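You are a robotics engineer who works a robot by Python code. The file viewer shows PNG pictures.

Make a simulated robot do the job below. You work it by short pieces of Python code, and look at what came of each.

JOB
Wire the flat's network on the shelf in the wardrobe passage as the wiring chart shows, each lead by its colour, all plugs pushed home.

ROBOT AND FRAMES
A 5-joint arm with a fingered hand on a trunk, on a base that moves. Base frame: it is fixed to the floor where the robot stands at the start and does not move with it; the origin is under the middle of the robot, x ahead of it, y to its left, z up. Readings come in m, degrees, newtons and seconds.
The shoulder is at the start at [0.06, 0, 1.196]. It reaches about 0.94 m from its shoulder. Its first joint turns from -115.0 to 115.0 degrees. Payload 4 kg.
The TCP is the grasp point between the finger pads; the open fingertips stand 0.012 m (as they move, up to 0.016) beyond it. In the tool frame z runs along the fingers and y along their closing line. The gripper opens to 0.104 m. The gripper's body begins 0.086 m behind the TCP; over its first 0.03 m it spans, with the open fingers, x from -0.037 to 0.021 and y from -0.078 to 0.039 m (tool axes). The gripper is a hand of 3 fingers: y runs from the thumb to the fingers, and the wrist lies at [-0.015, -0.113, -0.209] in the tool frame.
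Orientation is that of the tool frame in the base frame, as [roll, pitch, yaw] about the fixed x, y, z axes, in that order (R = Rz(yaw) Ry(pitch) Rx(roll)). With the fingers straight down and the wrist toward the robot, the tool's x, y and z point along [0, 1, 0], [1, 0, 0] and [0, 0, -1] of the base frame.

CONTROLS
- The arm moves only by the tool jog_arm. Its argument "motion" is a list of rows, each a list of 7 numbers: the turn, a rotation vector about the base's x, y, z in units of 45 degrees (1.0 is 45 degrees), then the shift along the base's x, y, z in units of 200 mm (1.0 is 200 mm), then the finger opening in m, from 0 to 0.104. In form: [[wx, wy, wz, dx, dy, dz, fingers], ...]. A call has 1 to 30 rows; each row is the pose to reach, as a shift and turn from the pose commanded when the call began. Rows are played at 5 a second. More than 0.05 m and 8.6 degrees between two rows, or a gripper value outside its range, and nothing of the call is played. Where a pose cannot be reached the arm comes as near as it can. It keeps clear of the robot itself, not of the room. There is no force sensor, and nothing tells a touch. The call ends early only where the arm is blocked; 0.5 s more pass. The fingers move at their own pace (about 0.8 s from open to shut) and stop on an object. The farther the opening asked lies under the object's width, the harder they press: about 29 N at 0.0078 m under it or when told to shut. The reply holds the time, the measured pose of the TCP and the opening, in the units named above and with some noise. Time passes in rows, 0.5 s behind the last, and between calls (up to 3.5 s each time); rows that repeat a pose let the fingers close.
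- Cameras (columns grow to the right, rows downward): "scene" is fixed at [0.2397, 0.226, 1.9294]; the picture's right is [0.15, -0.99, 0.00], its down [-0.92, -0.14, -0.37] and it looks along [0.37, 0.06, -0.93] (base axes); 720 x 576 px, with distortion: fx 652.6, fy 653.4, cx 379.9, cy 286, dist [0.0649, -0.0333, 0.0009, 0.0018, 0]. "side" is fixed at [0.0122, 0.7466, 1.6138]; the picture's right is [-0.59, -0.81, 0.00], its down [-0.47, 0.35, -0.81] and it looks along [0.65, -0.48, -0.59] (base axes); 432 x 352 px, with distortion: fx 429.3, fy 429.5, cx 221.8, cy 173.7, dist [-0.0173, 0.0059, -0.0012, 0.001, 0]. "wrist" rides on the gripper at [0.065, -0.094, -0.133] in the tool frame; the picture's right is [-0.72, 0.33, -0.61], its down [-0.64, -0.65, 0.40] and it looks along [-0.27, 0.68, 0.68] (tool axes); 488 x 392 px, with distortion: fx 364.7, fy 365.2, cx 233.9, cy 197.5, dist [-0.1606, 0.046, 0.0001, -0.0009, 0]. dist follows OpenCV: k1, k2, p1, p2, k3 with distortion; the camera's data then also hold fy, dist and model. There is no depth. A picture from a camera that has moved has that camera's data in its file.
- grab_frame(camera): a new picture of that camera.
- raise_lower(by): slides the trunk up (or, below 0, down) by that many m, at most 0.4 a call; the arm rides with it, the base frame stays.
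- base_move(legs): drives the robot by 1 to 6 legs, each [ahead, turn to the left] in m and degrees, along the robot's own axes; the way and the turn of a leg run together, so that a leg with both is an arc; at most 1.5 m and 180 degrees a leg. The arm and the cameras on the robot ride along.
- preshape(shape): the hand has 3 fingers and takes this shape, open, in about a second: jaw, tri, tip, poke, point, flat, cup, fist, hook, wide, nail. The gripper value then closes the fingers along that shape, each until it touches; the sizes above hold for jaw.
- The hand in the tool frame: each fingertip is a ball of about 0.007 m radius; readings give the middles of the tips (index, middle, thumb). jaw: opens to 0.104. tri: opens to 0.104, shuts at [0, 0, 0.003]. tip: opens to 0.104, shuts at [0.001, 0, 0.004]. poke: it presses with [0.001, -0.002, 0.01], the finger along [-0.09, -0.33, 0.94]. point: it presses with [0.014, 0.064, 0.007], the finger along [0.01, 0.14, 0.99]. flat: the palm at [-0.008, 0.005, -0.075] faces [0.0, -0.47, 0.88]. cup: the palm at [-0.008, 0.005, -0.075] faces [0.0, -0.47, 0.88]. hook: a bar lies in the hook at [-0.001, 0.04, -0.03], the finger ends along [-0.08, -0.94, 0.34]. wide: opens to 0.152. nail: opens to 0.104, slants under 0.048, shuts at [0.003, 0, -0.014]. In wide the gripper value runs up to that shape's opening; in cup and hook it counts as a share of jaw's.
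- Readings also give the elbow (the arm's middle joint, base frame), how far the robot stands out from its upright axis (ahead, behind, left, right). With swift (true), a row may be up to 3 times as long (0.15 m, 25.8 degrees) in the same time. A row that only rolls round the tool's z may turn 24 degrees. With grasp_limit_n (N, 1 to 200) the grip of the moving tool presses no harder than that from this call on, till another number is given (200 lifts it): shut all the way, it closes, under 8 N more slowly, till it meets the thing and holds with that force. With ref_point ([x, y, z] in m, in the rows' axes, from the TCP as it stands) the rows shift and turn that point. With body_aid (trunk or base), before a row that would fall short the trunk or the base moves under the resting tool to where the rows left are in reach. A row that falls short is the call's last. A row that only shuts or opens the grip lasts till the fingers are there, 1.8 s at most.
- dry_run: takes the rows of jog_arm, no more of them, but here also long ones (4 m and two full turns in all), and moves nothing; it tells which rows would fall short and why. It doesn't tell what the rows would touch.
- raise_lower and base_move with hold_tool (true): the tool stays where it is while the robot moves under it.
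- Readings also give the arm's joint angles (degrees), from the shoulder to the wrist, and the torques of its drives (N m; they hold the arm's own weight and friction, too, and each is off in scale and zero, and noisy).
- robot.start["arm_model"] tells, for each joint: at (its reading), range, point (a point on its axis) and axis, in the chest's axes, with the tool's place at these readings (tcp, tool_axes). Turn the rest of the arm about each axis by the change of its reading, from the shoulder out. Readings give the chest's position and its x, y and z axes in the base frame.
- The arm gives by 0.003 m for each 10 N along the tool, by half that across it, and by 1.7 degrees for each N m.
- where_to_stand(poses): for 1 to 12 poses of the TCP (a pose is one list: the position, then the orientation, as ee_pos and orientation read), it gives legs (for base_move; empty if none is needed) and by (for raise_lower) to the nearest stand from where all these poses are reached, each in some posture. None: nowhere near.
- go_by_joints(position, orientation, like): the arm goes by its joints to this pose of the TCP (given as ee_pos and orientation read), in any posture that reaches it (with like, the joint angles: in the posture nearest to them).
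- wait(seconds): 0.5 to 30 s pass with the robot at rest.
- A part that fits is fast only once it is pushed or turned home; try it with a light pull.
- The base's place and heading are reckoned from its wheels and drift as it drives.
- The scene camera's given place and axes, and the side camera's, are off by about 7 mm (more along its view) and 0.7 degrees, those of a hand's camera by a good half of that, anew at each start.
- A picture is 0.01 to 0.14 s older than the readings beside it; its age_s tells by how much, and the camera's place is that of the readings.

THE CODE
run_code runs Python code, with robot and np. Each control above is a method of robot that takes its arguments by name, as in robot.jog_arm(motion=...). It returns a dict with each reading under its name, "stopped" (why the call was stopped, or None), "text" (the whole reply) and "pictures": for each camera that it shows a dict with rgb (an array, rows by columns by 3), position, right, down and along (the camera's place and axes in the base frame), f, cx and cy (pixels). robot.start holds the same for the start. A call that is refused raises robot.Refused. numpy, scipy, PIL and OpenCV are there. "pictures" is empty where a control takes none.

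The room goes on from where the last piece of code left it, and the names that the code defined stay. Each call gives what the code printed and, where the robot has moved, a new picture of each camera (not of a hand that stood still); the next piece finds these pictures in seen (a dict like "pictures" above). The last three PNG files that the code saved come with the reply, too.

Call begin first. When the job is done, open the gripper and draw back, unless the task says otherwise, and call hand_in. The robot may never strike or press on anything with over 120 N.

Request:
begin()

```text
The code runs in /workdir/runs/start0.
t: 0.0
ee_pos: [0.1786, 0.3662, 1.203]
orientation: [180.0, -0.5, 159.1]
width: 0.1036
shape: jaw
fingertips: [[0.006, 0.0582, 0.0034], [-0.0108, 0.0588, 0.0039], [-0.0001, -0.0588, 0.0023]]
joint angles: [-69.8, -17.2, 0.0, 132.8, 0.0, 27.4, 0.8]
joint torques: [-0.31, -4.43, 0.27, -7.61, 0.05, -0.66, -0.01]
elbow: [0.0359, -0.0609, 1.531]
trunk travel left (down, up): [-0.709, 0.281]
robot x, y, heading: [0.0019, 0.0008, 0.2]
stands out: [0.286, 0.286, 0.437, 0.326]
chest position: [0.0001, -0.0021, 1.1968]
chest axes: [[1.0, 0.0, 0.0], [0.0, 1.0, -0.0001], [0.0, 0.0001, 1.0]]
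at 0 s; pictures: scene, wrist, side
```

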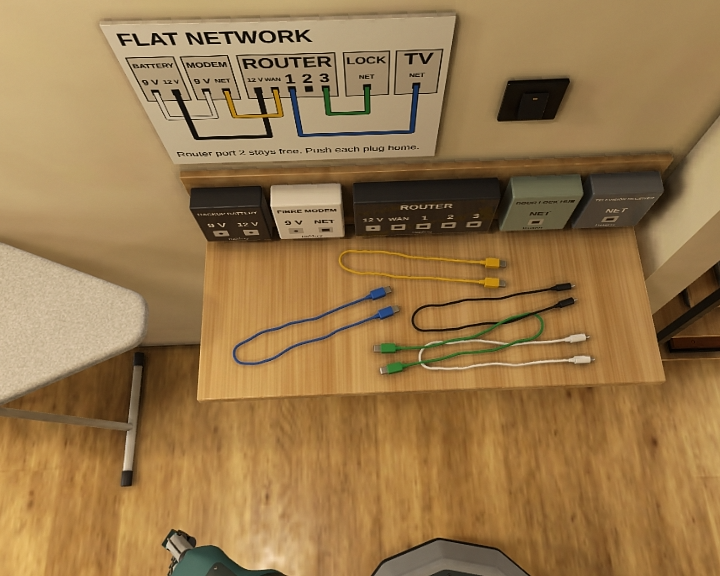

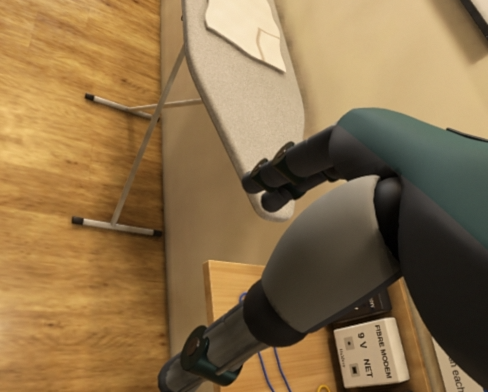

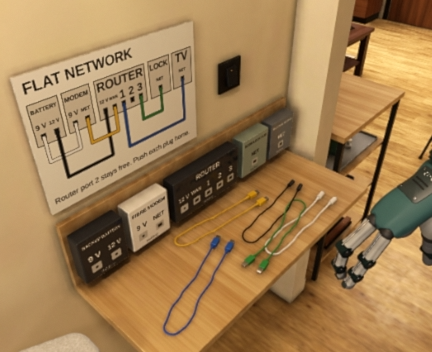

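```python
import json, os
from PIL import Image
st=robot.start
for k,v in st.items():
    if k not in('pictures','text'): print(k, v)
for c,p in st['pictures'].items():
    print(c,{k:(v if k!='rgb' else v.shape) for k,v in p.items()})
print([m for m in dir(robot) if not m.startswith('_')])
im=Image.fromarray(st['pictures']['scene']['rgb'])
im.crop((90,0,480,180)).resize((1560,720),Image.LANCZOS).save('a.png')
im.crop((180,160,680,410)).resize((1750,875),Image.LANCZOS).save('b.png')
Image.fromarray(st['pictures']['side']['rgb']).resize((1296,1056),Image.LANCZOS).save('c.png')
```

```text
stopped None
t 0.0
ee_pos [0.1786, 0.3662, 1.203]
orientation [180.0, -0.5, 159.1]
width 0.1036
shape jaw
fingertips [[0.006, 0.0582, 0.0034], [-0.0108, 0.0588, 0.0039], [-0.0001, -0.0588, 0.0023]]
joint angles [-69.8, -17.2, 0.0, 132.8, 0.0, 27.4, 0.8]
joint torques [-0.31, -4.43, 0.27, -7.61, 0.05, -0.66, -0.01]
elbow [0.0359, -0.0609, 1.531]
trunk travel left (down, up) [-0.709, 0.281]
robot x, y, heading [0.0019, 0.0008, 0.2]
stands out [0.286, 0.286, 0.437, 0.326]
chest position [0.0001, -0.0021, 1.1968]
chest axes [[1.0, 0.0, 0.0], [0.0, 1.0, -0.0001], [0.0, 0.0001, 1.0]]
arm_model {'at': [-69.78, -17.24, 0.0, 132.81, 0.0, 27.43, 0.84], 'range': [[-112.0, 112.0], [-18.0, 155.0], [0.0, 0.0], [2.0, 147.0], [0.0, 0.0], [-115.0, 115.0], [-172.0, 172.0]], 'point': [[0.06, -0.0001, -0.0999], [0.06, -0.0001, 0.0001], [0.0496, -0.0285, 0.0973], [0.0376, -0.0611, 0.3353], [0.0785, 0.0501, 0.32], [0.1537, 0.2543, 0.2159], [0.1683, 0.2938, 0.16]], 'axis': [[0.0, 0.0001, -1.0], [-0.9384, 0.3456, 0.0001], [0.0, 0.0, 0.0], [-0.9384, 0.3456, 0.0001], [0.0, 0.0, 0.0], [-0.9384, 0.3456, 0.0001], [0.2079, 0.5648, -0.7986]], 'slides': [False, False, False, False, False, False, False], 'tcp': [0.1783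, 0.3663, 0.0068], 'tool_axes': [[-0.9342, 0.3566, 0.0089], [0.3566, 0.9343, 0.0], [-0.0084, 0.0031, -1.0]]}
scene {'position': array([0.2397, 0.226 , 1.9294]), 'right': array([ 0.1528, -0.9883,  0.    ]), 'down': array([-0.9181, -0.1419, -0.3702]), 'along': array([ 0.3658,  0.0565, -0.929 ]), 'f': 652.6, 'cx': 379.9, 'cy': 286.0, 'fy': 653.4, 'dist': array([ 0.0649, -0.0333,  0.0009,  0.0018,  0.    ]), 'model': 'radial', 'age_s': 0.037, 'rgb': (576, 720, 3)}
wrist {'position': array([0.085 , 0.3003, 1.3341]), 'right': array([0.7934, 0.0472, 0.6069]), 'down': array([ 0.3627, -0.8373, -0.4091]), 'along': array([ 0.4889,  0.5446, -0.6815]), 'f': 364.7, 'cx': 233.9, 'cy': 197.5, 'fy': 365.2, 'dist': array([-1.606e-01,  4.600e-02,  1.000e-04, -9.000e-04,  0.000e+00]), 'model': 'radial', 'age_s': 0.048, 'rgb': (392, 488, 3)}
side {'position': array([0.0122, 0.7466, 1.6138]), 'right': array([-0.5929, -0.8053,  0.    ]), 'down': array([-0.474 ,  0.3489, -0.8085]), 'along': array([ 0.651 , -0.4793, -0.5886]), 'f': 429.3, 'cx': 221.8, 'cy': 173.7, 'fy': 429.5, 'dist': array([-0.0173,  0.0059, -0.0012,  0.001 ,  0.    ]), 'model': 'radial', 'age_s': 0.049, 'rgb': (352, 432, 3)}
['Refused', 'start']
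at 0 s; pictures: a.png, b.png, c.png
```

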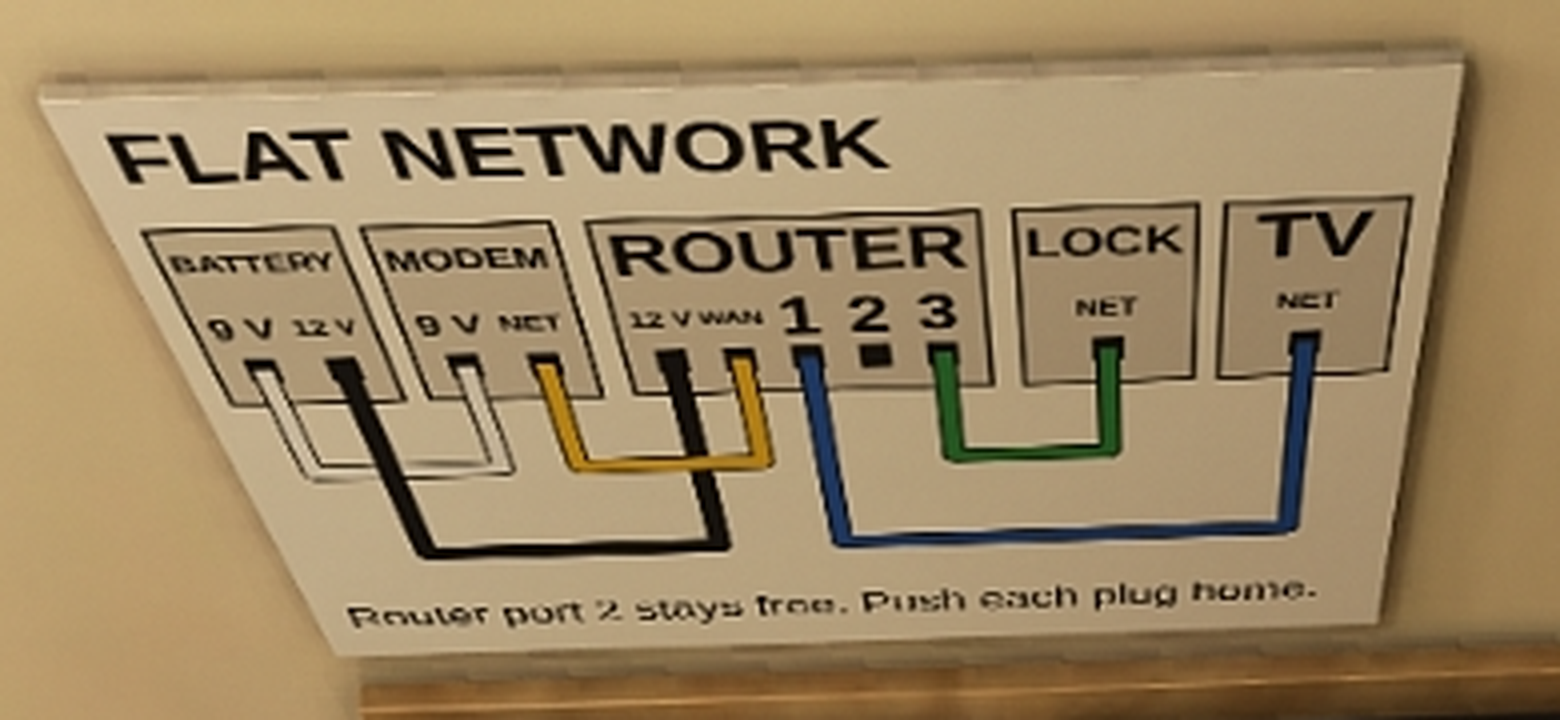

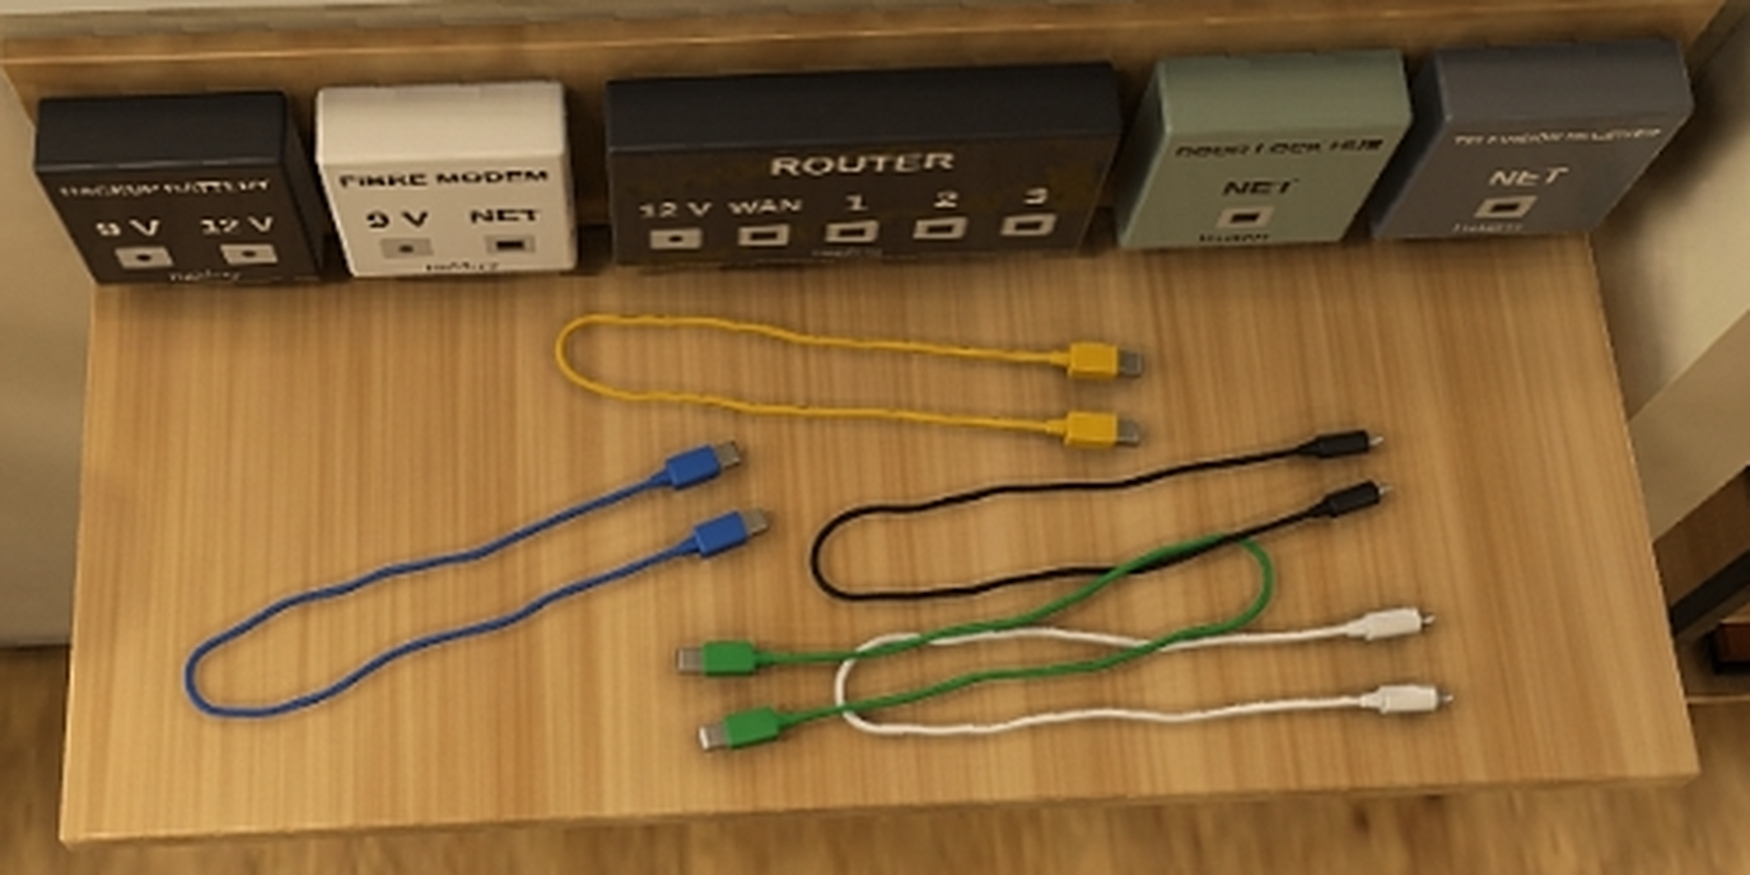

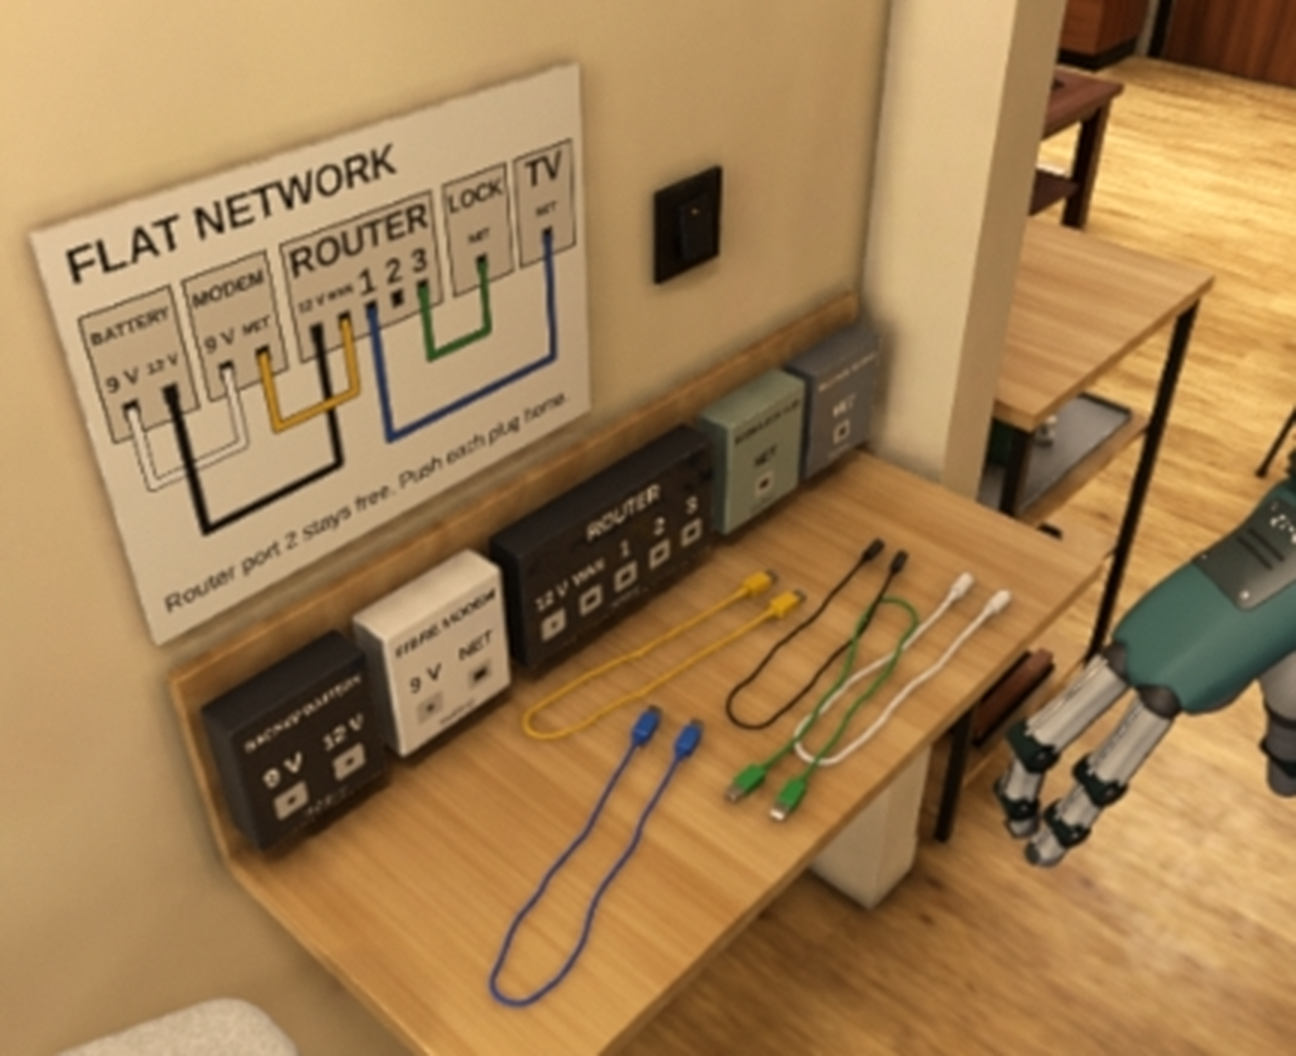

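```python
import cv2, time
from scipy.spatial.transform import Rotation as Rot
from scipy.optimize import least_squares
np.set_printoptions(precision=4,suppress=True,linewidth=160)
def K(p): return np.array([[p['f'],0,p['cx']],[0,p['fy'],p['cy']],[0,0,1.]])
def Rc(p): return np.array([p['right'],p['down'],p['along']]).T
def ray(p,uv):
    x=cv2.undistortPointsIter(np.array([[uv]],float),K(p),np.array(p['dist']),None,None,(3,50,1e-9))[0,0]
    d=Rc(p)@np.array([x[0],x[1],1.]); return np.array(p['position']),d/np.linalg.norm(d)
def proj(p,X):
    X=np.atleast_2d(X); Y=(X-p['position'])@Rc(p)
    return cv2.projectPoints(Y.reshape(-1,1,3).astype(float),np.zeros(3),np.zeros(3),K(p),np.array(p['dist']))[0].reshape(-1,2)
def tri(obs):
    A=np.zeros((3,3));b=np.zeros(3);rs=[ray(p,uv) for p,uv in obs]
    for o,d in rs:
        M=np.eye(3)-np.outer(d,d);A+=M;b+=M@o
    X=np.linalg.solve(A,b)
    return X,[np.linalg.norm(np.cross(X-o,d)) for o,d in rs]
def onz(p,uv,z):
    o,d=ray(p,uv);return o+d*(z-o[2])/d[2]
S0=st['pictures']['scene'];D0=st['pictures']['side']
def b2(u,v): return (180+(u+.5)/3.5-.5,160+(v+.5)/3.5-.5)
def c2(u,v): return ((u+.5)/3-.5,(v+.5)/3-.5)
pts={'b9':((143,257),(291,800)),'b12':((249,254),(349,761)),'m9':((406,249),(431,707)),'mN':((510,245),(481,673)),
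'r12':((675,239),(553,624)),'rW':((763,236),(590,598)),'r1':((851,232),(625,575)),'r2':((939,229),(659,553)),'r3':((1028,226),(692,531)),'lock':((1245,217),(765,483)),'tv':((1505,208),(842,430)),
'y1':((1093,359),(758,583)),'y2':((1091,428),(786,603)),'bl1':((692,466),(647,724)),'bl2':((720,533),(688,741)),'g1':((730,658),(749,779)),'g2':((752,728),(792,796)),'k1':((1342,444),(873,550)),'k2':((1352,497),(897,563)),'w1':((1392,624),(960,586)),'w2':((1409,698),(997,603)),
'cornerFR':((1697,772),(1131,548)),'backL':((2,60),(170,680))}
P0={}
for k,(a,b) in pts.items():
    X,e=tri([(S0,b2(*a)),(D0,c2(*b))]);P0[k]=X;print(k,X,np.round(e,4))
```

```text
b9 [0.7089 0.5855 0.8787] [0.0017 0.0017]
b12 [0.7191 0.533  0.8789] [0.0013 0.0013]
m9 [0.7334 0.4541 0.8803] [0.0015 0.0015]
mN [0.7432 0.4018 0.8817] [0.0014 0.0014]
r12 [0.7602 0.3195 0.8813] [0.0007 0.0007]
rW [0.7678 0.2753 0.8839] [0.0004 0.0004]
r1 [0.7769 0.2311 0.8836] [0.0006 0.0006]
r2 [0.7851 0.1869 0.8838] [0.0007 0.0007]
r3 [0.7929 0.1424 0.8852] [0.0008 0.0008]
lock [0.8147 0.0339 0.8847] [0.0009 0.0009]
tv [ 0.8389 -0.0939  0.8872] [0.0001 0.0001]
y1 [0.7491 0.0957 0.8286] [0.0021 0.0021]
y2 [0.7103 0.0931 0.828 ] [0.0021 0.0021]
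bl1 [0.6577 0.2943 0.828 ] [0.0022 0.0022]
bl2 [0.6256 0.2748 0.8221] [0.0023 0.0023]
g1 [0.5612 0.2602 0.822 ] [0.0018 0.0018]
g2 [0.5269 0.2439 0.8218] [0.0023 0.0023]
k1 [ 0.7233 -0.035   0.8251] [0.0011 0.0011]
k2 [ 0.6959 -0.0422  0.8223] [0.0011 0.0011]
w1 [ 0.6308 -0.0642  0.8241] [0.0003 0.0003]
w2 [ 0.5934 -0.0746  0.8228] [0.0012 0.0012]
cornerFR [ 0.5568 -0.202   0.8591] [0.0119 0.0119]
backL [0.7464 0.635  0.9987] [0.0004 0.0004]
at 0 s; pictures: none, as the robot has not moved
```

```python
AM=st['arm_model']
q0=np.array(AM['at']);JP=np.array(AM['point']);JA=np.array(AM['axis']);T0=np.eye(4);T0[:3,:3]=np.array(AM['tool_axes']).T;T0[:3,3]=AM['tcp']
U,_,Vt=np.linalg.svd(T0[:3,:3]);T0[:3,:3]=U@Vt
ACT=[0,1,3,5,6]
def fk_chest(q,allpts=False):
    T=np.eye(4);pts=[]
    for i in range(7):
        pts.append((T@np.r_[JP[i],1])[:3])
        if i not in ACT: continue
        R=Rot.from_rotvec(JA[i]/np.linalg.norm(JA[i])*np.radians(q[i]-q0[i])).as_matrix()
        M=np.eye(4);M[:3,:3]=R;M[:3,3]=JP[i]-R@JP[i];T=T@M
    return (T@T0,np.array(pts)) if allpts else T@T0
def chestT(r):
    T=np.eye(4);A=np.array(r['chest axes']).T;U,_,Vt=np.linalg.svd(A);T[:3,:3]=U@Vt;T[:3,3]=r['chest position'];return T
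def eeT(r):
    T=np.eye(4);T[:3,:3]=Rot.from_euler('xyz',r['orientation'],degrees=True).as_matrix();T[:3,3]=r['ee_pos'];return T
print(chestT(st)@fk_chest(st['joint angles']));print(eeT(st))
T,p=fk_chest([0,0,0,0,0,0,0],True);print(T,p)
print('roll axis in tool',T0[:3,:3].T@JA[6], 'wrist in tool',T0[:3,:3].T@(JP[5]-T0[:3,3]),T0[:3,:3].T@(JP[6]-T0[:3,3]))
for n,uv in {'FL':(198,399),'FR':(665,380),'BL':(207,241),'BR':(634,227)}.items(): print(n,onz(S0,uv,0.818))
for n,uv in {'foot1':(126,486),'foot2':(139,355),'wallfloor':(180,344)}.items(): print(n,onz(S0,uv,0.0))
r=robot.preshape(shape='tip');print(r['text'])
```

```text
[[-0.9345  0.3558 -0.008   0.1784]
 [ 0.3557  0.9346  0.0029  0.3644]
 [ 0.0085 -0.0001 -1.      1.2034]
 [ 0.      0.      0.      1.    ]]
[[-0.9342  0.3567 -0.0082  0.1786]
 [ 0.3567  0.9342  0.0031  0.3662]
 [ 0.0087  0.     -1.      1.203 ]
 [ 0.      0.      0.      1.    ]]
[[-0.0001 -0.7986  0.6019  0.0954]
 [ 1.     -0.0002 -0.0001  0.0148]
 [ 0.0002  0.6019  0.7986  0.9296]
 [ 0.      0.      0.      1.    ]] [[ 0.06   -0.0001 -0.0999]
 [ 0.06   -0.0001  0.0001]
 [ 0.0599 -0.0002  0.1019]
 [ 0.0973 -0.0002  0.3395]
 [ 0.06   -0.0002  0.453 ]
 [ 0.06   -0.0002  0.6942]
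 [ 0.06   -0.0003  0.7642]]
roll axis in tool [0.     0.6018 0.7986] wrist in tool [-0.0151 -0.1134 -0.2092] [-0.0151 -0.0713 -0.1533]
FL [0.4252 0.5688 0.818 ]
FR [ 0.5811 -0.2147  0.818 ]
BL [0.7176 0.6286 0.818 ]
BR [ 0.8684 -0.1602  0.818 ]
foot1 [0.2949 0.9559 0.    ]
foot2 [0.6657 1.0314 0.    ]
wallfloor [0.7177 0.9188 0.    ]
t: 0.9
ee_pos: [0.1786, 0.3662, 1.203]
orientation: [180.0, -0.5, 159.1]
width: 0.103
shape: tip
fingertips: [[0.001, 0.0582, 0.003], [-0.0088, -0.0029, -0.0421], [-0.0001, -0.0588, 0.0023]]
joint angles: [-69.8, -17.2, 0.0, 132.8, 0.0, 27.4, 0.8]
joint torques: [-0.37, -4.04, 0.28, -7.67, 0.02, -0.58, 0.02]
elbow: [0.0359, -0.0609, 1.531]
trunk travel left (down, up): [-0.709, 0.281]
robot x, y, heading: [0.0019, 0.0008, 0.2]
stands out: [0.286, 0.286, 0.431, 0.326]
chest position: [0.0001, -0.0021, 1.1968]
chest axes: [[1.0, 0.0, 0.0], [0.0, 1.0, -0.0001], [0.0, 0.0001, 1.0]]
at 1 s; pictures: scene, wrist, side
```

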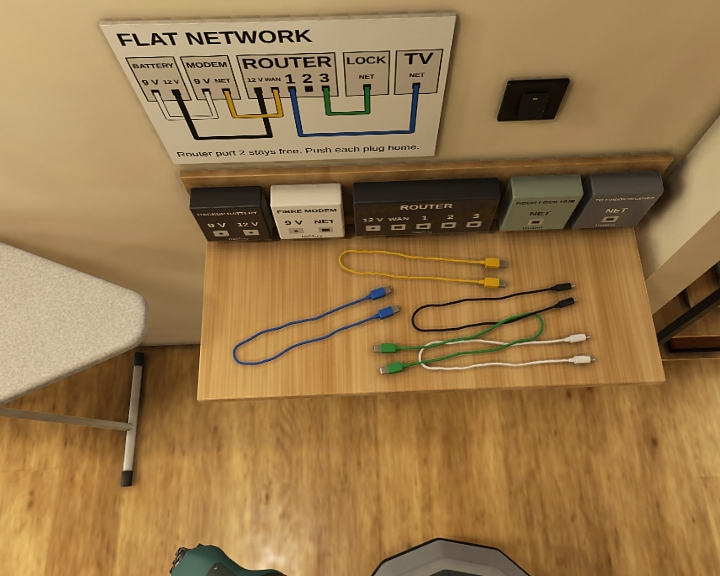

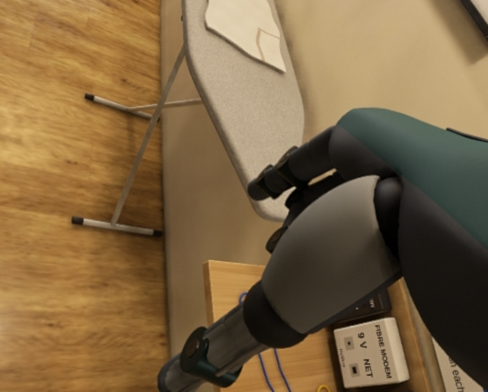

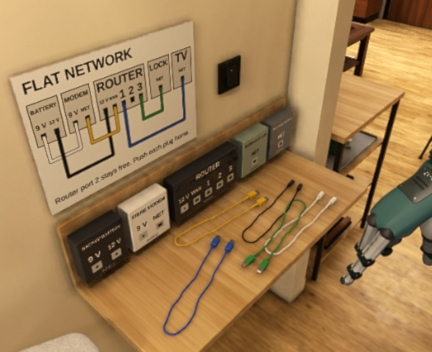

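```python
RNG=np.array(AM['range'])
G={'r':r,'cmd':eeT(r)}
def upd(r):
    G['r']=r;return r
def rotdiff(Ra,Rb): return Rot.from_matrix(Ra@Rb.T).as_rotvec()
def fk(q,C=None): return (chestT(G['r']) if C is None else C)@fk_chest(q)
def q7(x):
    q=np.zeros(7);q[ACT]=x;return q
def ik(pos,R,qi=None,C=None,wo=0.05):
    C=chestT(G['r']) if C is None else C
    qi=np.array(G['r']['joint angles']) if qi is None else np.array(qi)
    def f(x):
        T=C@fk_chest(q7(x));return np.r_[(T[:3,3]-pos)*10,wo*rotdiff(T[:3,:3],R)]
    lo=RNG[ACT,0];hi=RNG[ACT,1]
    s=least_squares(f,np.clip(qi[ACT],lo+.01,hi-.01),bounds=(lo,hi),xtol=1e-10,ftol=1e-10,gtol=1e-12,x_scale=50)
    q=q7(s.x);T=C@fk_chest(q)
    return q,T,np.linalg.norm(T[:3,3]-pos),np.degrees(np.linalg.norm(rotdiff(T[:3,:3],R)))
def rows_for(Ts,ws,base):
    return [list(np.degrees(rotdiff(T[:3,:3],base[:3,:3]))/45)+list((T[:3,3]-base[:3,3])/0.2)+[float(w)] for T,w in zip(Ts,ws)]
G['w']=0.103
def play(Ts,w=None,**kw):
    if w is None: w=G['w']
    ws=[w]*len(Ts) if np.isscalar(w) else list(w)
    for i in range(0,len(Ts),30):
        r=robot.jog_arm(motion=rows_for(Ts[i:i+30],ws[i:i+30],G['cmd']),**kw);upd(r)
        G['cmd']=Ts[i:i+30][-1].copy();G['w']=ws[i:i+30][-1]
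        if r['stopped']:
            print('STOPPED',r['stopped'],r['text']);G['cmd']=eeT(r);return r
    return r
def movej(q,w=None,dp=0.035,da=7,**kw):
    qa=np.array(G['r']['joint angles']);q=np.array(q,float)
    n=1
    while True:
        Ts=[fk(qa+(q-qa)*i/n) for i in range(n+1)]
        if all(np.linalg.norm(a[:3,3]-b[:3,3])<dp and np.degrees(np.linalg.norm(rotdiff(a[:3,:3],b[:3,:3])))<da for a,b in zip(Ts,Ts[1:])):break
        n+=1
    return play(Ts[1:],w,**kw)
def stat(r=None):
    r=r or G['r'];T=eeT(r)
    print('t',r['t'],'pos',r['ee_pos'],'ori',r['orientation'],'w',r['width'],'q',r['joint angles'],'err mm',np.round((T[:3,3]-G['cmd'][:3,3])*1e3,1),'deg',np.round(np.degrees(rotdiff(T[:3,:3],G['cmd'][:3,:3])),2),'chest',r['chest position'])
def grab(c):
    r=robot.grab_frame(camera=c);return r['pictures'][c]
def mosaic(ims,name,cols=2,s=1):
    ims=[Image.fromarray(i) if isinstance(i,np.ndarray) else i for i in ims]
    w=max(i.size[0] for i in ims);h=max(i.size[1] for i in ims)
    M=Image.new('RGB',(w*min(cols,len(ims)),h*((len(ims)+cols-1)//cols)))
    for k,i in enumerate(ims):M.paste(i,(w*(k%cols),h*(k//cols)))
    if s!=1:M=M.resize((int(M.size[0]*s),int(M.size[1]*s)),Image.LANCZOS)
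    M.save(name)
SV=[]
for q in [[-70,-17,0,125,0,10,60],[-108,-17,0,125,0,10,60]]:
    r=movej(q);stat();print(list(r['pictures'].keys()));SV.append(grab('wrist'))
mosaic([p['rgb'] for p in SV],'a.png',2,1.5)
```

```text
t 3.4 pos [0.1913, 0.4746, 1.3436] ori [174.3, -49.8, 120.5] w 0.1035 q [-70.1, -17.1, 0.0, 124.8, 0.0, 10.5, 60.1] err mm [-0.9  2.4 -0.1] deg [-0.24  0.25  0.03] chest [0.0001, -0.0019, 1.1968]
[]
t 6.0 pos [-0.1119, 0.4597, 1.3438] ori [173.7, -49.8, 156.8] w 0.1035 q [-106.0, -17.3, 0.0, 125.0, 0.0, 10.3, 60.0] err mm [16.   6.5  0.2] deg [ 0.03 -0.09 -2.13] chest [0.0, -0.002, 1.1968]
[]
at 6 s; pictures: scene, wrist, side, a.png
```

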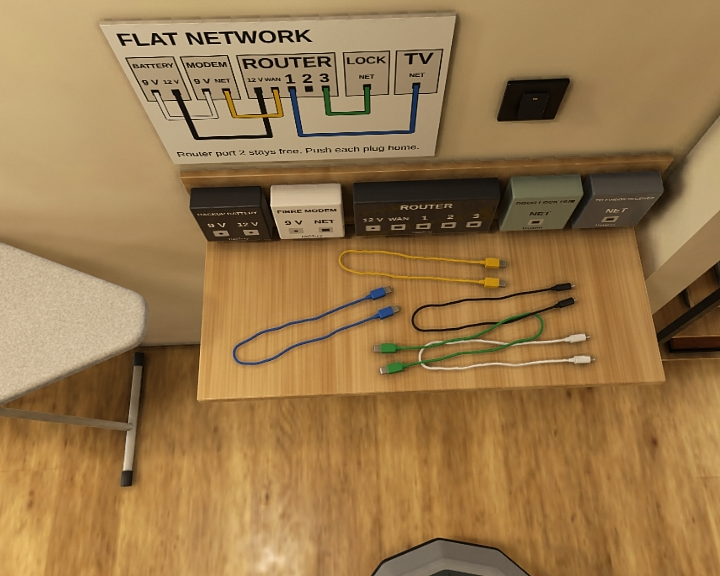

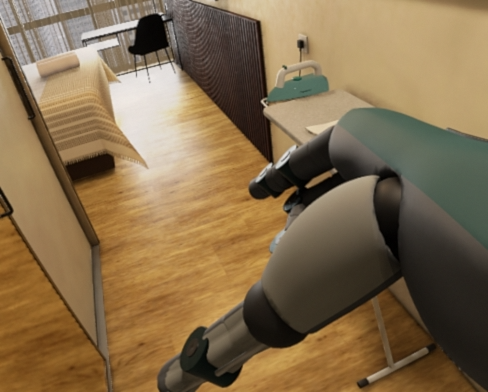

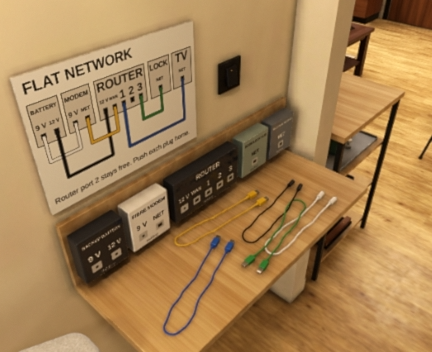

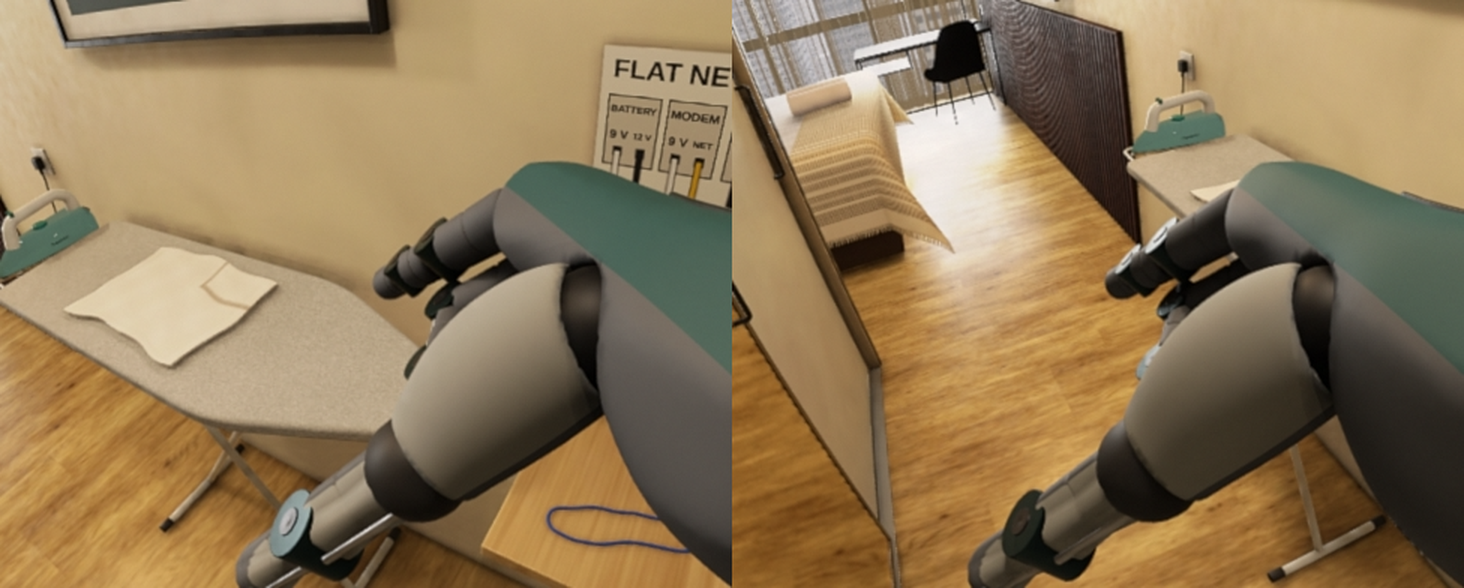

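```python
socks=['b9','b12','m9','mN','r12','rW','r1','r2','r3','lock','tv']
A=np.array([P0[k] for k in socks]);sl=np.polyfit(A[:,1],A[:,0],1);ang=-np.degrees(np.arctan(sl[0]));print('wall angle',ang)
def Rz(a): return Rot.from_euler('z',a,degrees=True).as_matrix()
RW=Rz(ang)
def toW(X): return RW.T@np.asarray(X)
for k in P0: print(k,toW(P0[k]))
p=SV[1]
for n,uv in {'wardrobe far':(99,244),'wardrobe near':(108,388),'foot front':(362,383),'foot back':(432,348),'wall':(272,162)}.items(): print(n,toW(onz(p,uv,0)))
for n,uv in {'foot1':(126,486),'foot2':(139,355),'wallfloor':(180,344)}.items(): print(n,toW(onz(S0,uv,0.0)))
for n,uv in {'FL':(198,399),'FR':(665,380)}.items(): print(n,toW(onz(S0,uv,0.818)))
for z in (0.8,0.9,1.0):
  print(z,[toW(onz(S0,uv,z)) for uv in [(145,315),(0,243),(0,402)]],toW(onz(D0,(75,338),z)))
r=robot.jog_arm(motion=[[0,0,0,0,0,0,0.103]]);upd(r);stat()
```

```text
wall angle 10.844024823904935
b9 [0.8064 0.4417 0.8787]
b12 [0.8066 0.3882 0.8789]
m9 [0.8057 0.308  0.8803]
mN [0.8055 0.2548 0.8817]
r12 [0.8068 0.1708 0.8813]
rW [0.8059 0.126  0.8839]
r1 [0.8065 0.0809 0.8836]
r2 [0.8063 0.0358 0.8838]
r3 [ 0.8055 -0.0094  0.8852]
lock [ 0.8065 -0.12    0.8847]
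tv [ 0.8063 -0.2501  0.8872]
y1 [ 0.7537 -0.047   0.8286]
y2 [ 0.7151 -0.0422  0.828 ]
bl1 [0.7013 0.1653 0.828 ]
bl2 [0.6661 0.1522 0.8221]
g1 [0.6001 0.15   0.822 ]
g2 [0.5634 0.1404 0.8218]
k1 [ 0.7038 -0.1705  0.8251]
k2 [ 0.6755 -0.1723  0.8223]
w1 [ 0.6075 -0.1817  0.8241]
w2 [ 0.5687 -0.1849  0.8228]
cornerFR [ 0.5089 -0.3032  0.8591]
backL [0.8525 0.4833 0.9987]
wardrobe far [-0.5183  2.2549  0.    ]
wardrobe near [-0.5252  1.2581  0.    ]
foot front [0.4741 0.869  0.    ]
foot back [ 0.8251  0.8682 -0.    ]
wall [0.8216 2.5791 0.    ]
foot1 [0.4694 0.8833 0.    ]
foot2 [0.8479 0.8877 0.    ]
wallfloor [0.8777 0.7674 0.    ]
FL [0.5246 0.4787 0.818 ]
FR [ 0.5303 -0.3202  0.818 ]
0.8 [array([0.6864, 0.5899, 0.8   ]), array([0.8407, 0.8731, 0.8   ]), array([0.5379, 0.8192, 0.8   ])] [0.7382 0.5564 0.8   ]
0.9 [array([0.6503, 0.5534, 0.9   ]), array([0.7909, 0.8115, 0.9   ]), array([0.5149, 0.7623, 0.9   ])] [0.6662 0.5778 0.9   ]
1.0 [array([0.6141, 0.5168, 1.    ]), array([0.741 , 0.7498, 1.    ]), array([0.4919, 0.7055, 1.    ])] [0.5943 0.5993 1.    ]
t 6.4 pos [-0.1124, 0.4596, 1.3437] ori [173.8, -49.8, 156.9] w 0.1035 q [-106.1, -17.3, 0.0, 125.0, 0.0, 10.3, 60.0] err mm [15.5  6.4  0.1] deg [-0.03 -0.07 -1.96] chest [0.0, -0.002, 1.1968]
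at 6 s; pictures: scene, wrist, side
```

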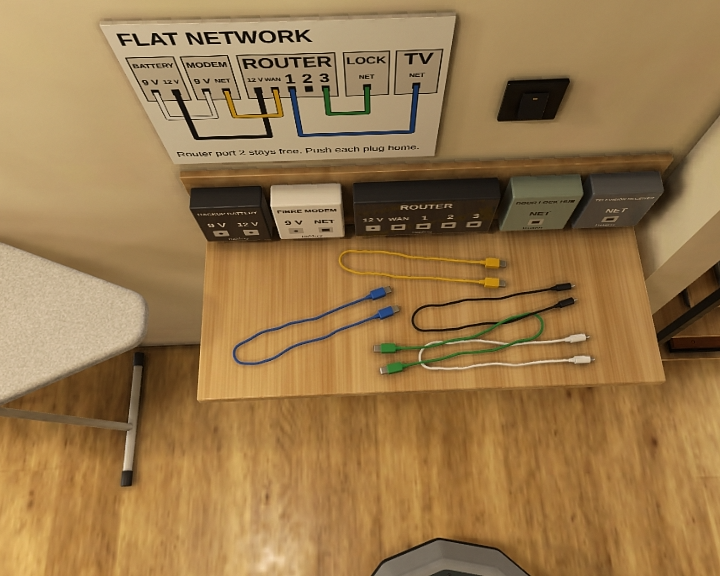

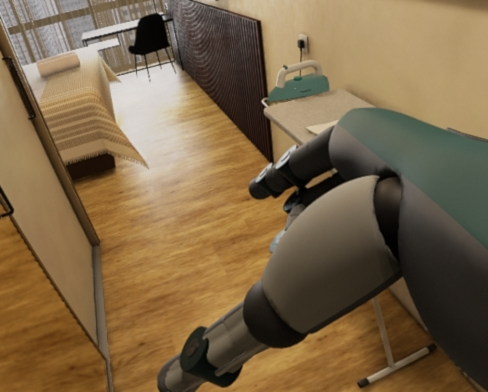

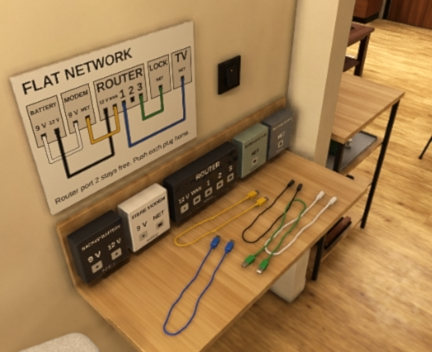

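```python
G['cmd']=eeT(G['r'])
for q in [[-20,-15,0,122,0,10,60],[30,-15,0,122,0,15,60],[80,-15,0,122,0,15,60]]:
    r=movej(q);stat();SV.append(grab('wrist'))
mosaic([p['rgb'] for p in SV[2:]],'a.png',2,1.5)
```

```text
t 12.0 pos [0.5234, 0.2063, 1.3551] ori [172.6, -50.6, 71.4] w 0.1035 q [-19.7, -15.1, 0.0, 122.0, 0.0, 10.1, 60.1] err mm [ 1.  -0.5 -0.4] deg [ 0.1   0.   -0.38] chest [0.0001, -0.0021, 1.1968]
t 15.8 pos [0.5069, -0.218, 1.3392] ori [178.3, -47.3, 17.1] w 0.1035 q [30.3, -14.9, 0.0, 121.8, 0.0, 15.0, 60.0] err mm [-1.4 -1.1  1.4] deg [-0.02 -0.05 -0.38] chest [0.0, -0.0021, 1.1969]
t 18.9 pos [0.1836, -0.4854, 1.3368] ori [178.4, -47.2, -32.5] w 0.1035 q [80.0, -14.3, 0.0, 121.3, 0.0, 15.2, 59.9] err mm [ 0.  -1.8 -1.1] deg [0.06 0.04 0.09] chest [0.0002, -0.0021, 1.1968]
at 19 s; pictures: scene, wrist, side, a.png
```

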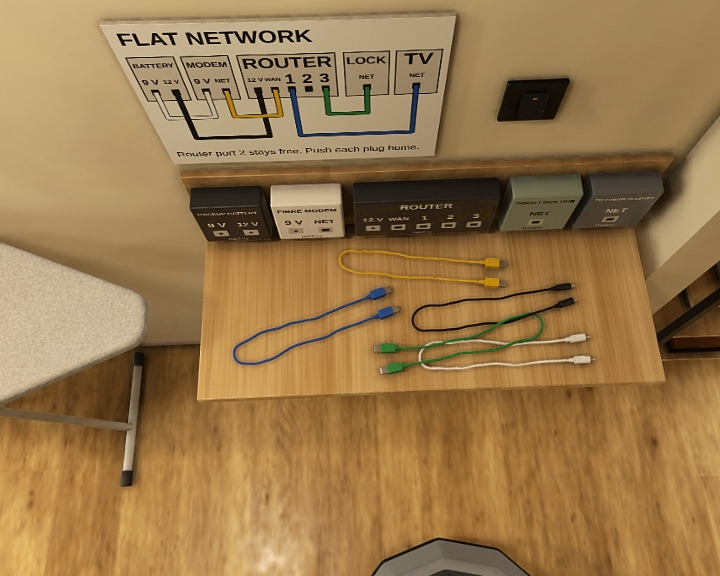

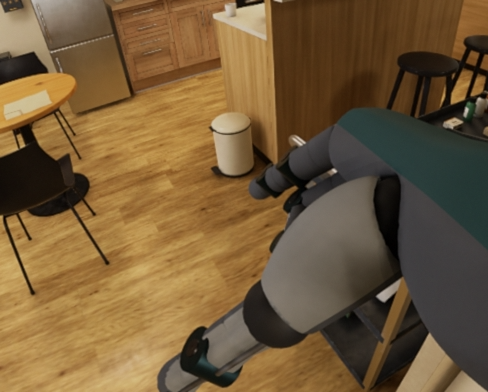

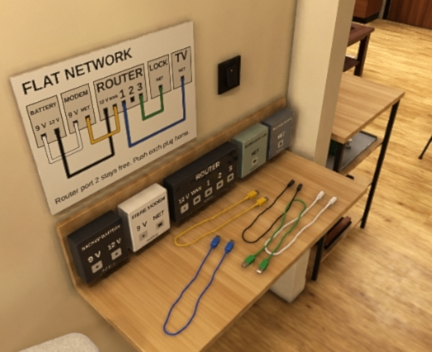

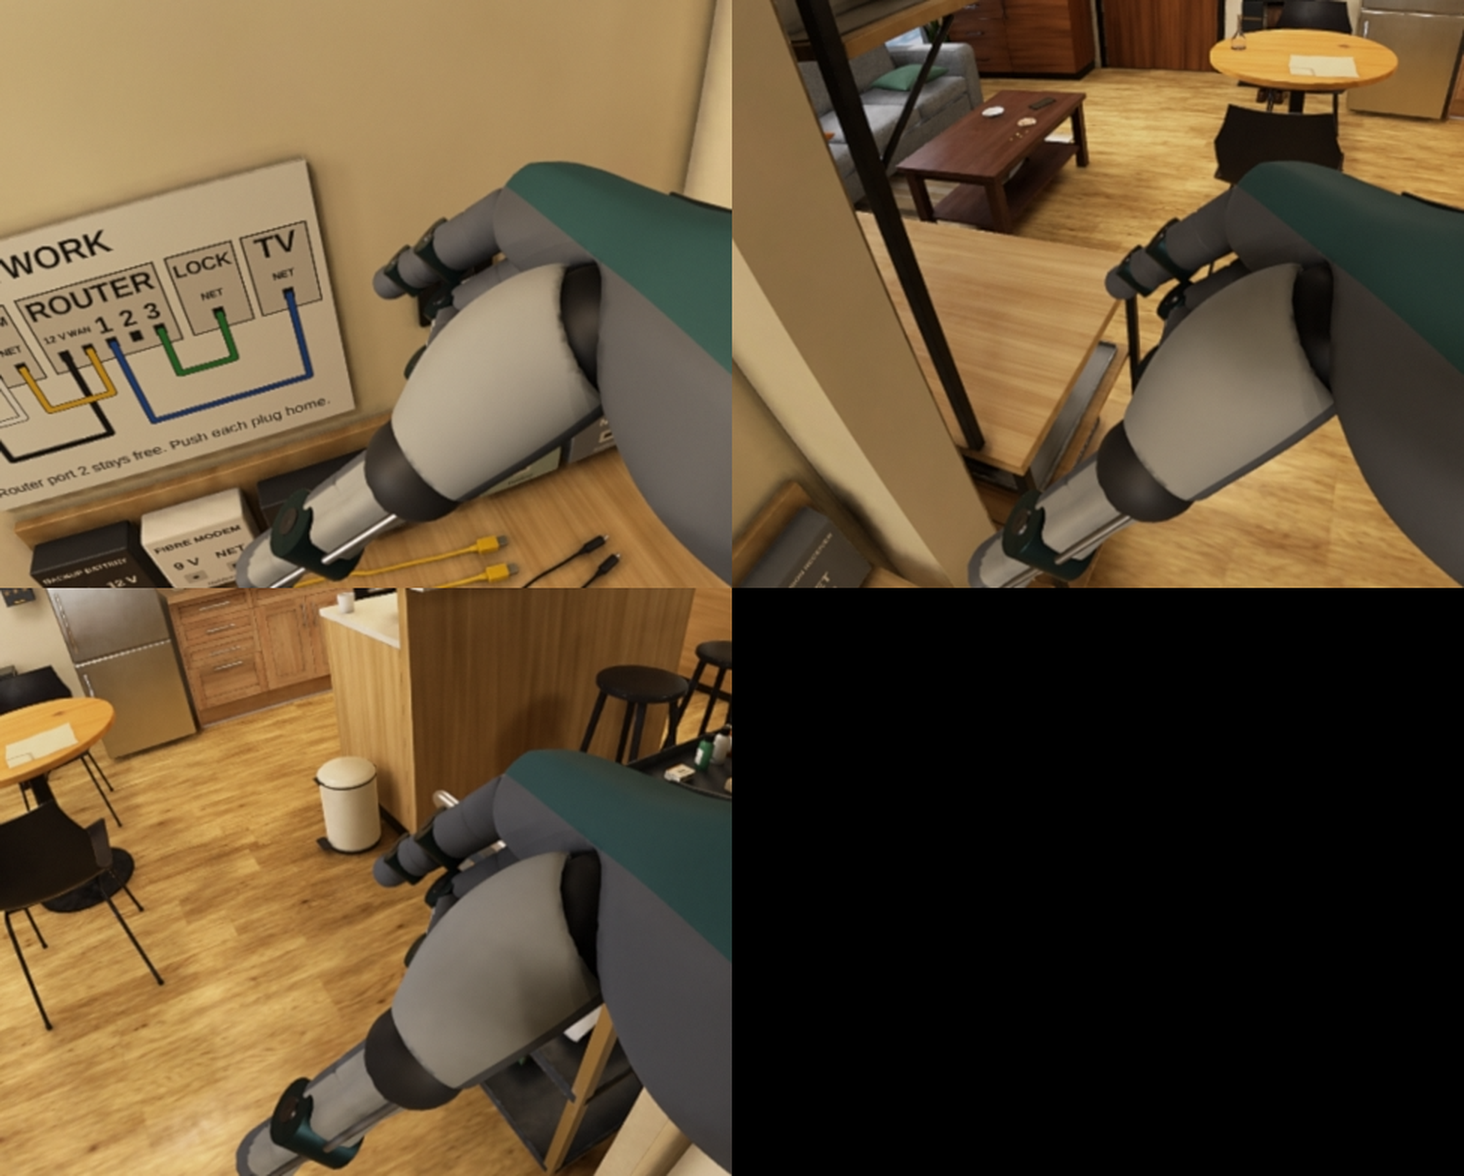

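```python
def onplaneW(p,uv,axis,val):
    o,d=ray(p,uv);o=toW(o);d=toW(d);return o+d*(val-o[axis])/d[axis]
print('pillar floor',toW(onz(D0,(290,302),0)),toW(onz(D0,(305,289),0)))
for uv in [(313,165),(333,2)]: print([onplaneW(D0,uv,1,v) for v in(-0.33,-0.36,-0.4)])
for uv in [(645,278),(718,190)]: print([onplaneW(S0,uv,1,v) for v in(-0.33,-0.36,-0.4)])
print('box tops',[onplaneW(S0,b2(*uv),0,0.806) for uv in [(40,165),(325,168),(610,150),(1120,135),(1150,130),(1690,110)]])
print('box bottoms',[onplaneW(S0,b2(*uv),0,0.806) for uv in [(100,283),(355,276),(615,265),(1085,250),(1120,247),(1590,232)]])
# obstacles in wall frame (lo,hi)
OBS={'shelf':([0.52,-0.33,0.78],[0.9,0.485,0.82]),'boxes':([0.805,-0.31,0.82],[0.9,0.48,0.975]),'back':([0.85,-0.33,0.8],[0.9,0.49,1.01]),'wall':([0.86,-0.4,0],[1.2,3,3]),
'pillar':([0.68,-0.5,0],[1.2,-0.335,3]),'iron':([0.5,0.54,0.7],[0.87,2,0.92]),'rack':([0.6,-1.3,0],[1.2,-0.48,2.0]),'wardrobe':([-1.2,-0.5,0],[-0.5,3,3])}
G['W']=np.eye(4);G['W'][:3,:3]=RW   # wall frame -> base frame
def Winv(): return np.linalg.inv(G['W'])
def spheres(q,C=None,w=None):
    C=chestT(G['r']) if C is None else C
    w=G['w'] if w is None else w
    T,p=fk_chest(q,True);T=C@T;p=p@C[:3,:3].T+C[:3,3]
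    L=[]
    for a,b,rr,n in[(1,3,.07,'upper'),(3,4,.065,'elbow'),(4,5,.055,'fore'),(5,6,.05,'wrist')]:
        for t in np.linspace(0,1,6):L.append((p[a]*(1-t)+p[b]*t,rr,n))
    tp=lambda x:T[:3,:3]@np.array(x)+T[:3,3]
    L+=[(tp([.065,-.094,-.133]),.03,'cam'),(tp([-.008,-.04,-.12]),.04,'palm'),(tp([-.005,0.0,-.085]),.032,'palm'),(tp([0,-.035,-.07]),.025,'palm'),(tp([0,w/2*.5+.02,-.04]),.014,'finger'),(tp([0,-w/2*.5-.02,-.04]),.014,'thumb'),(tp([0,w/2+.007,.003]),.007,'tip'),(tp([0,-w/2-.007,.003]),.007,'tip')]
    return L
def clear(q,C=None,w=None,skip=()):
    best=(9,None);Wi=Winv()
    for c,rr,n in spheres(q,C,w):
        if n in skip: continue
        c=Wi[:3,:3]@c+Wi[:3,3]
        for k,(lo,hi) in OBS.items():
            d=np.linalg.norm(np.maximum(0,np.maximum(np.array(lo)-c,c-np.array(hi))))-rr
            if d<best[0]:best=(round(float(d),4),n+'-'+k)
    return best
def pathclear(qa,qb,n=15,**kw):
    return min((clear(np.array(qa)+(np.array(qb)-np.array(qa))*t,**kw) for t in np.linspace(0,1,n)),key=lambda x:x[0])
pw=SV[-1];Te=eeT(G['r'])
TC=np.eye(4);TC[:3,:3]=Rc(pw);TC[:3,3]=pw['position'];TC=np.linalg.inv(Te)@TC;print(TC)
def camof(T,TC_=None):
    M=T@(TC if TC_ is None else TC_);p=dict(pw);p.pop('rgb');p.update(position=M[:3,3],right=M[:3,0],down=M[:3,1],along=M[:3,2]);return p
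def fromW(X): return G['W'][:3,:3]@np.asarray(X,float)+G['W'][:3,3]
def look(Xw,dist,pitch,roll,uv=(150,170),qi=None):
    # pitch: angle of roll axis from straight up (180 = straight down)
    X=fromW(Xw);pc=camof(np.eye(4));o,d=ray(pc,uv);Pt=o+d*dist
    def f(x):
        q=q7([x[0],x[1],x[2],pitch-x[1]-x[2],roll]);T=fk(q);return T[:3,:3]@Pt+T[:3,3]-X
    s=least_squares(f,[0,20,100],bounds=([-105,-17,5],[105,150,145]))
    x=s.x;q=q7([x[0],x[1],x[2],pitch-x[1]-x[2],roll]);return q,np.linalg.norm(s.fun)
for tgt in [(0.66,0.155,0.825),(0.58,0.145,0.825),(0.65,-0.18,0.825),(0.806,0.15,0.883)]:
  for pitch in (130,150,170):
    q,e=look(tgt,0.25,pitch,90);print(tgt,pitch,q.round(1),round(e,4),clear(q))
```

```text
pillar floor [ 0.7598 -0.3801  0.    ] [ 0.7512 -0.4878  0.    ]
[array([ 0.7231, -0.33  ,  0.8002]), array([ 0.7392, -0.36  ,  0.7772]), array([ 0.7607, -0.4   ,  0.7466])]
[array([ 0.7368, -0.33  ,  1.3155]), array([ 0.7533, -0.36  ,  1.3071]), array([ 0.7753, -0.4   ,  1.2958])]
[array([ 0.726 , -0.33  ,  0.8003]), array([ 0.7525, -0.36  ,  0.7335]), array([ 0.7879, -0.4   ,  0.6444])]
[array([ 0.7456, -0.33  ,  1.087 ]), array([ 0.7733, -0.36  ,  1.0371]), array([ 0.8102, -0.4   ,  0.9706])]
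box tops [array([0.806 , 0.4671, 0.9809]), array([0.806 , 0.3362, 0.9701]), array([0.806 , 0.2008, 0.979 ]), array([ 0.806 , -0.0401,  0.9771]), array([ 0.806 , -0.0536,  0.9809]), array([ 0.806 , -0.3047,  0.9814])]
box bottoms [array([0.806 , 0.4702, 0.8546]), array([0.806 , 0.3384, 0.8535]), array([0.806 , 0.2027, 0.8567]), array([ 0.806 , -0.0427,  0.856 ]), array([ 0.806 , -0.0606,  0.8581]), array([ 0.806 , -0.3037,  0.8566])]
[[-0.7192 -0.6403 -0.2696  0.0659]
 [ 0.3256 -0.6533  0.6835 -0.0955]
 [-0.6138  0.4038  0.6784 -0.1327]
 [ 0.      0.      0.      1.    ]]
(0.66, 0.155, 0.825) 130 [-24.7  59.8   0.  122.6   0.  -52.4  90. ] 0.0 (-0.007, 'tip-shelf')
(0.66, 0.155, 0.825) 150 [-24.7  47.    0.  117.5   0.  -14.5  90. ] 0.0 (0.0134, 'tip-shelf')
(0.66, 0.155, 0.825) 170 [-24.7  46.6   0.   99.4   0.   24.   90. ] 0.0 (0.0364, 'tip-shelf')
(0.58, 0.145, 0.825) 130 [-25.7  60.6   0.  135.    0.  -65.6  90. ] 0.0 (-0.0059, 'tip-shelf')
(0.58, 0.145, 0.825) 150 [-25.7  43.    0.  132.3   0.  -25.3  90. ] 0.0 (0.0134, 'tip-shelf')
(0.58, 0.145, 0.825) 170 [-25.7  38.9   0.  116.9   0.   14.3  90. ] 0.0 (0.0364, 'tip-shelf')
(0.65, -0.18, 0.825) 130 [  6.7  59.7   0.  124.3   0.  -54.   90. ] 0.0 (-0.007, 'tip-shelf')
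(0.65, -0.18, 0.825) 150 [  6.7  46.4   0.  119.4   0.  -15.8  90. ] 0.0 (0.0134, 'tip-shelf')
(0.65, -0.18, 0.825) 170 [  6.7  45.5   0.  101.8   0.   22.7  90. ] 0.0 (0.0364, 'tip-shelf')
(0.806, 0.15, 0.883) 130 [-21.7  56.9   0.  100.6   0.  -27.5  90. ] 0.0 (0.0466, 'tip-shelf')
(0.806, 0.15, 0.883) 150 [-21.7  52.    0.   88.4   0.    9.6  90. ] 0.0 (0.0551, 'tip-boxes')
(0.806, 0.15, 0.883) 170 [-21.7  60.9   0.   58.5   0.   50.6  90. ] 0.0 (0.043, 'finger-boxes')
at 19 s; pictures: none, as the robot has not moved
```

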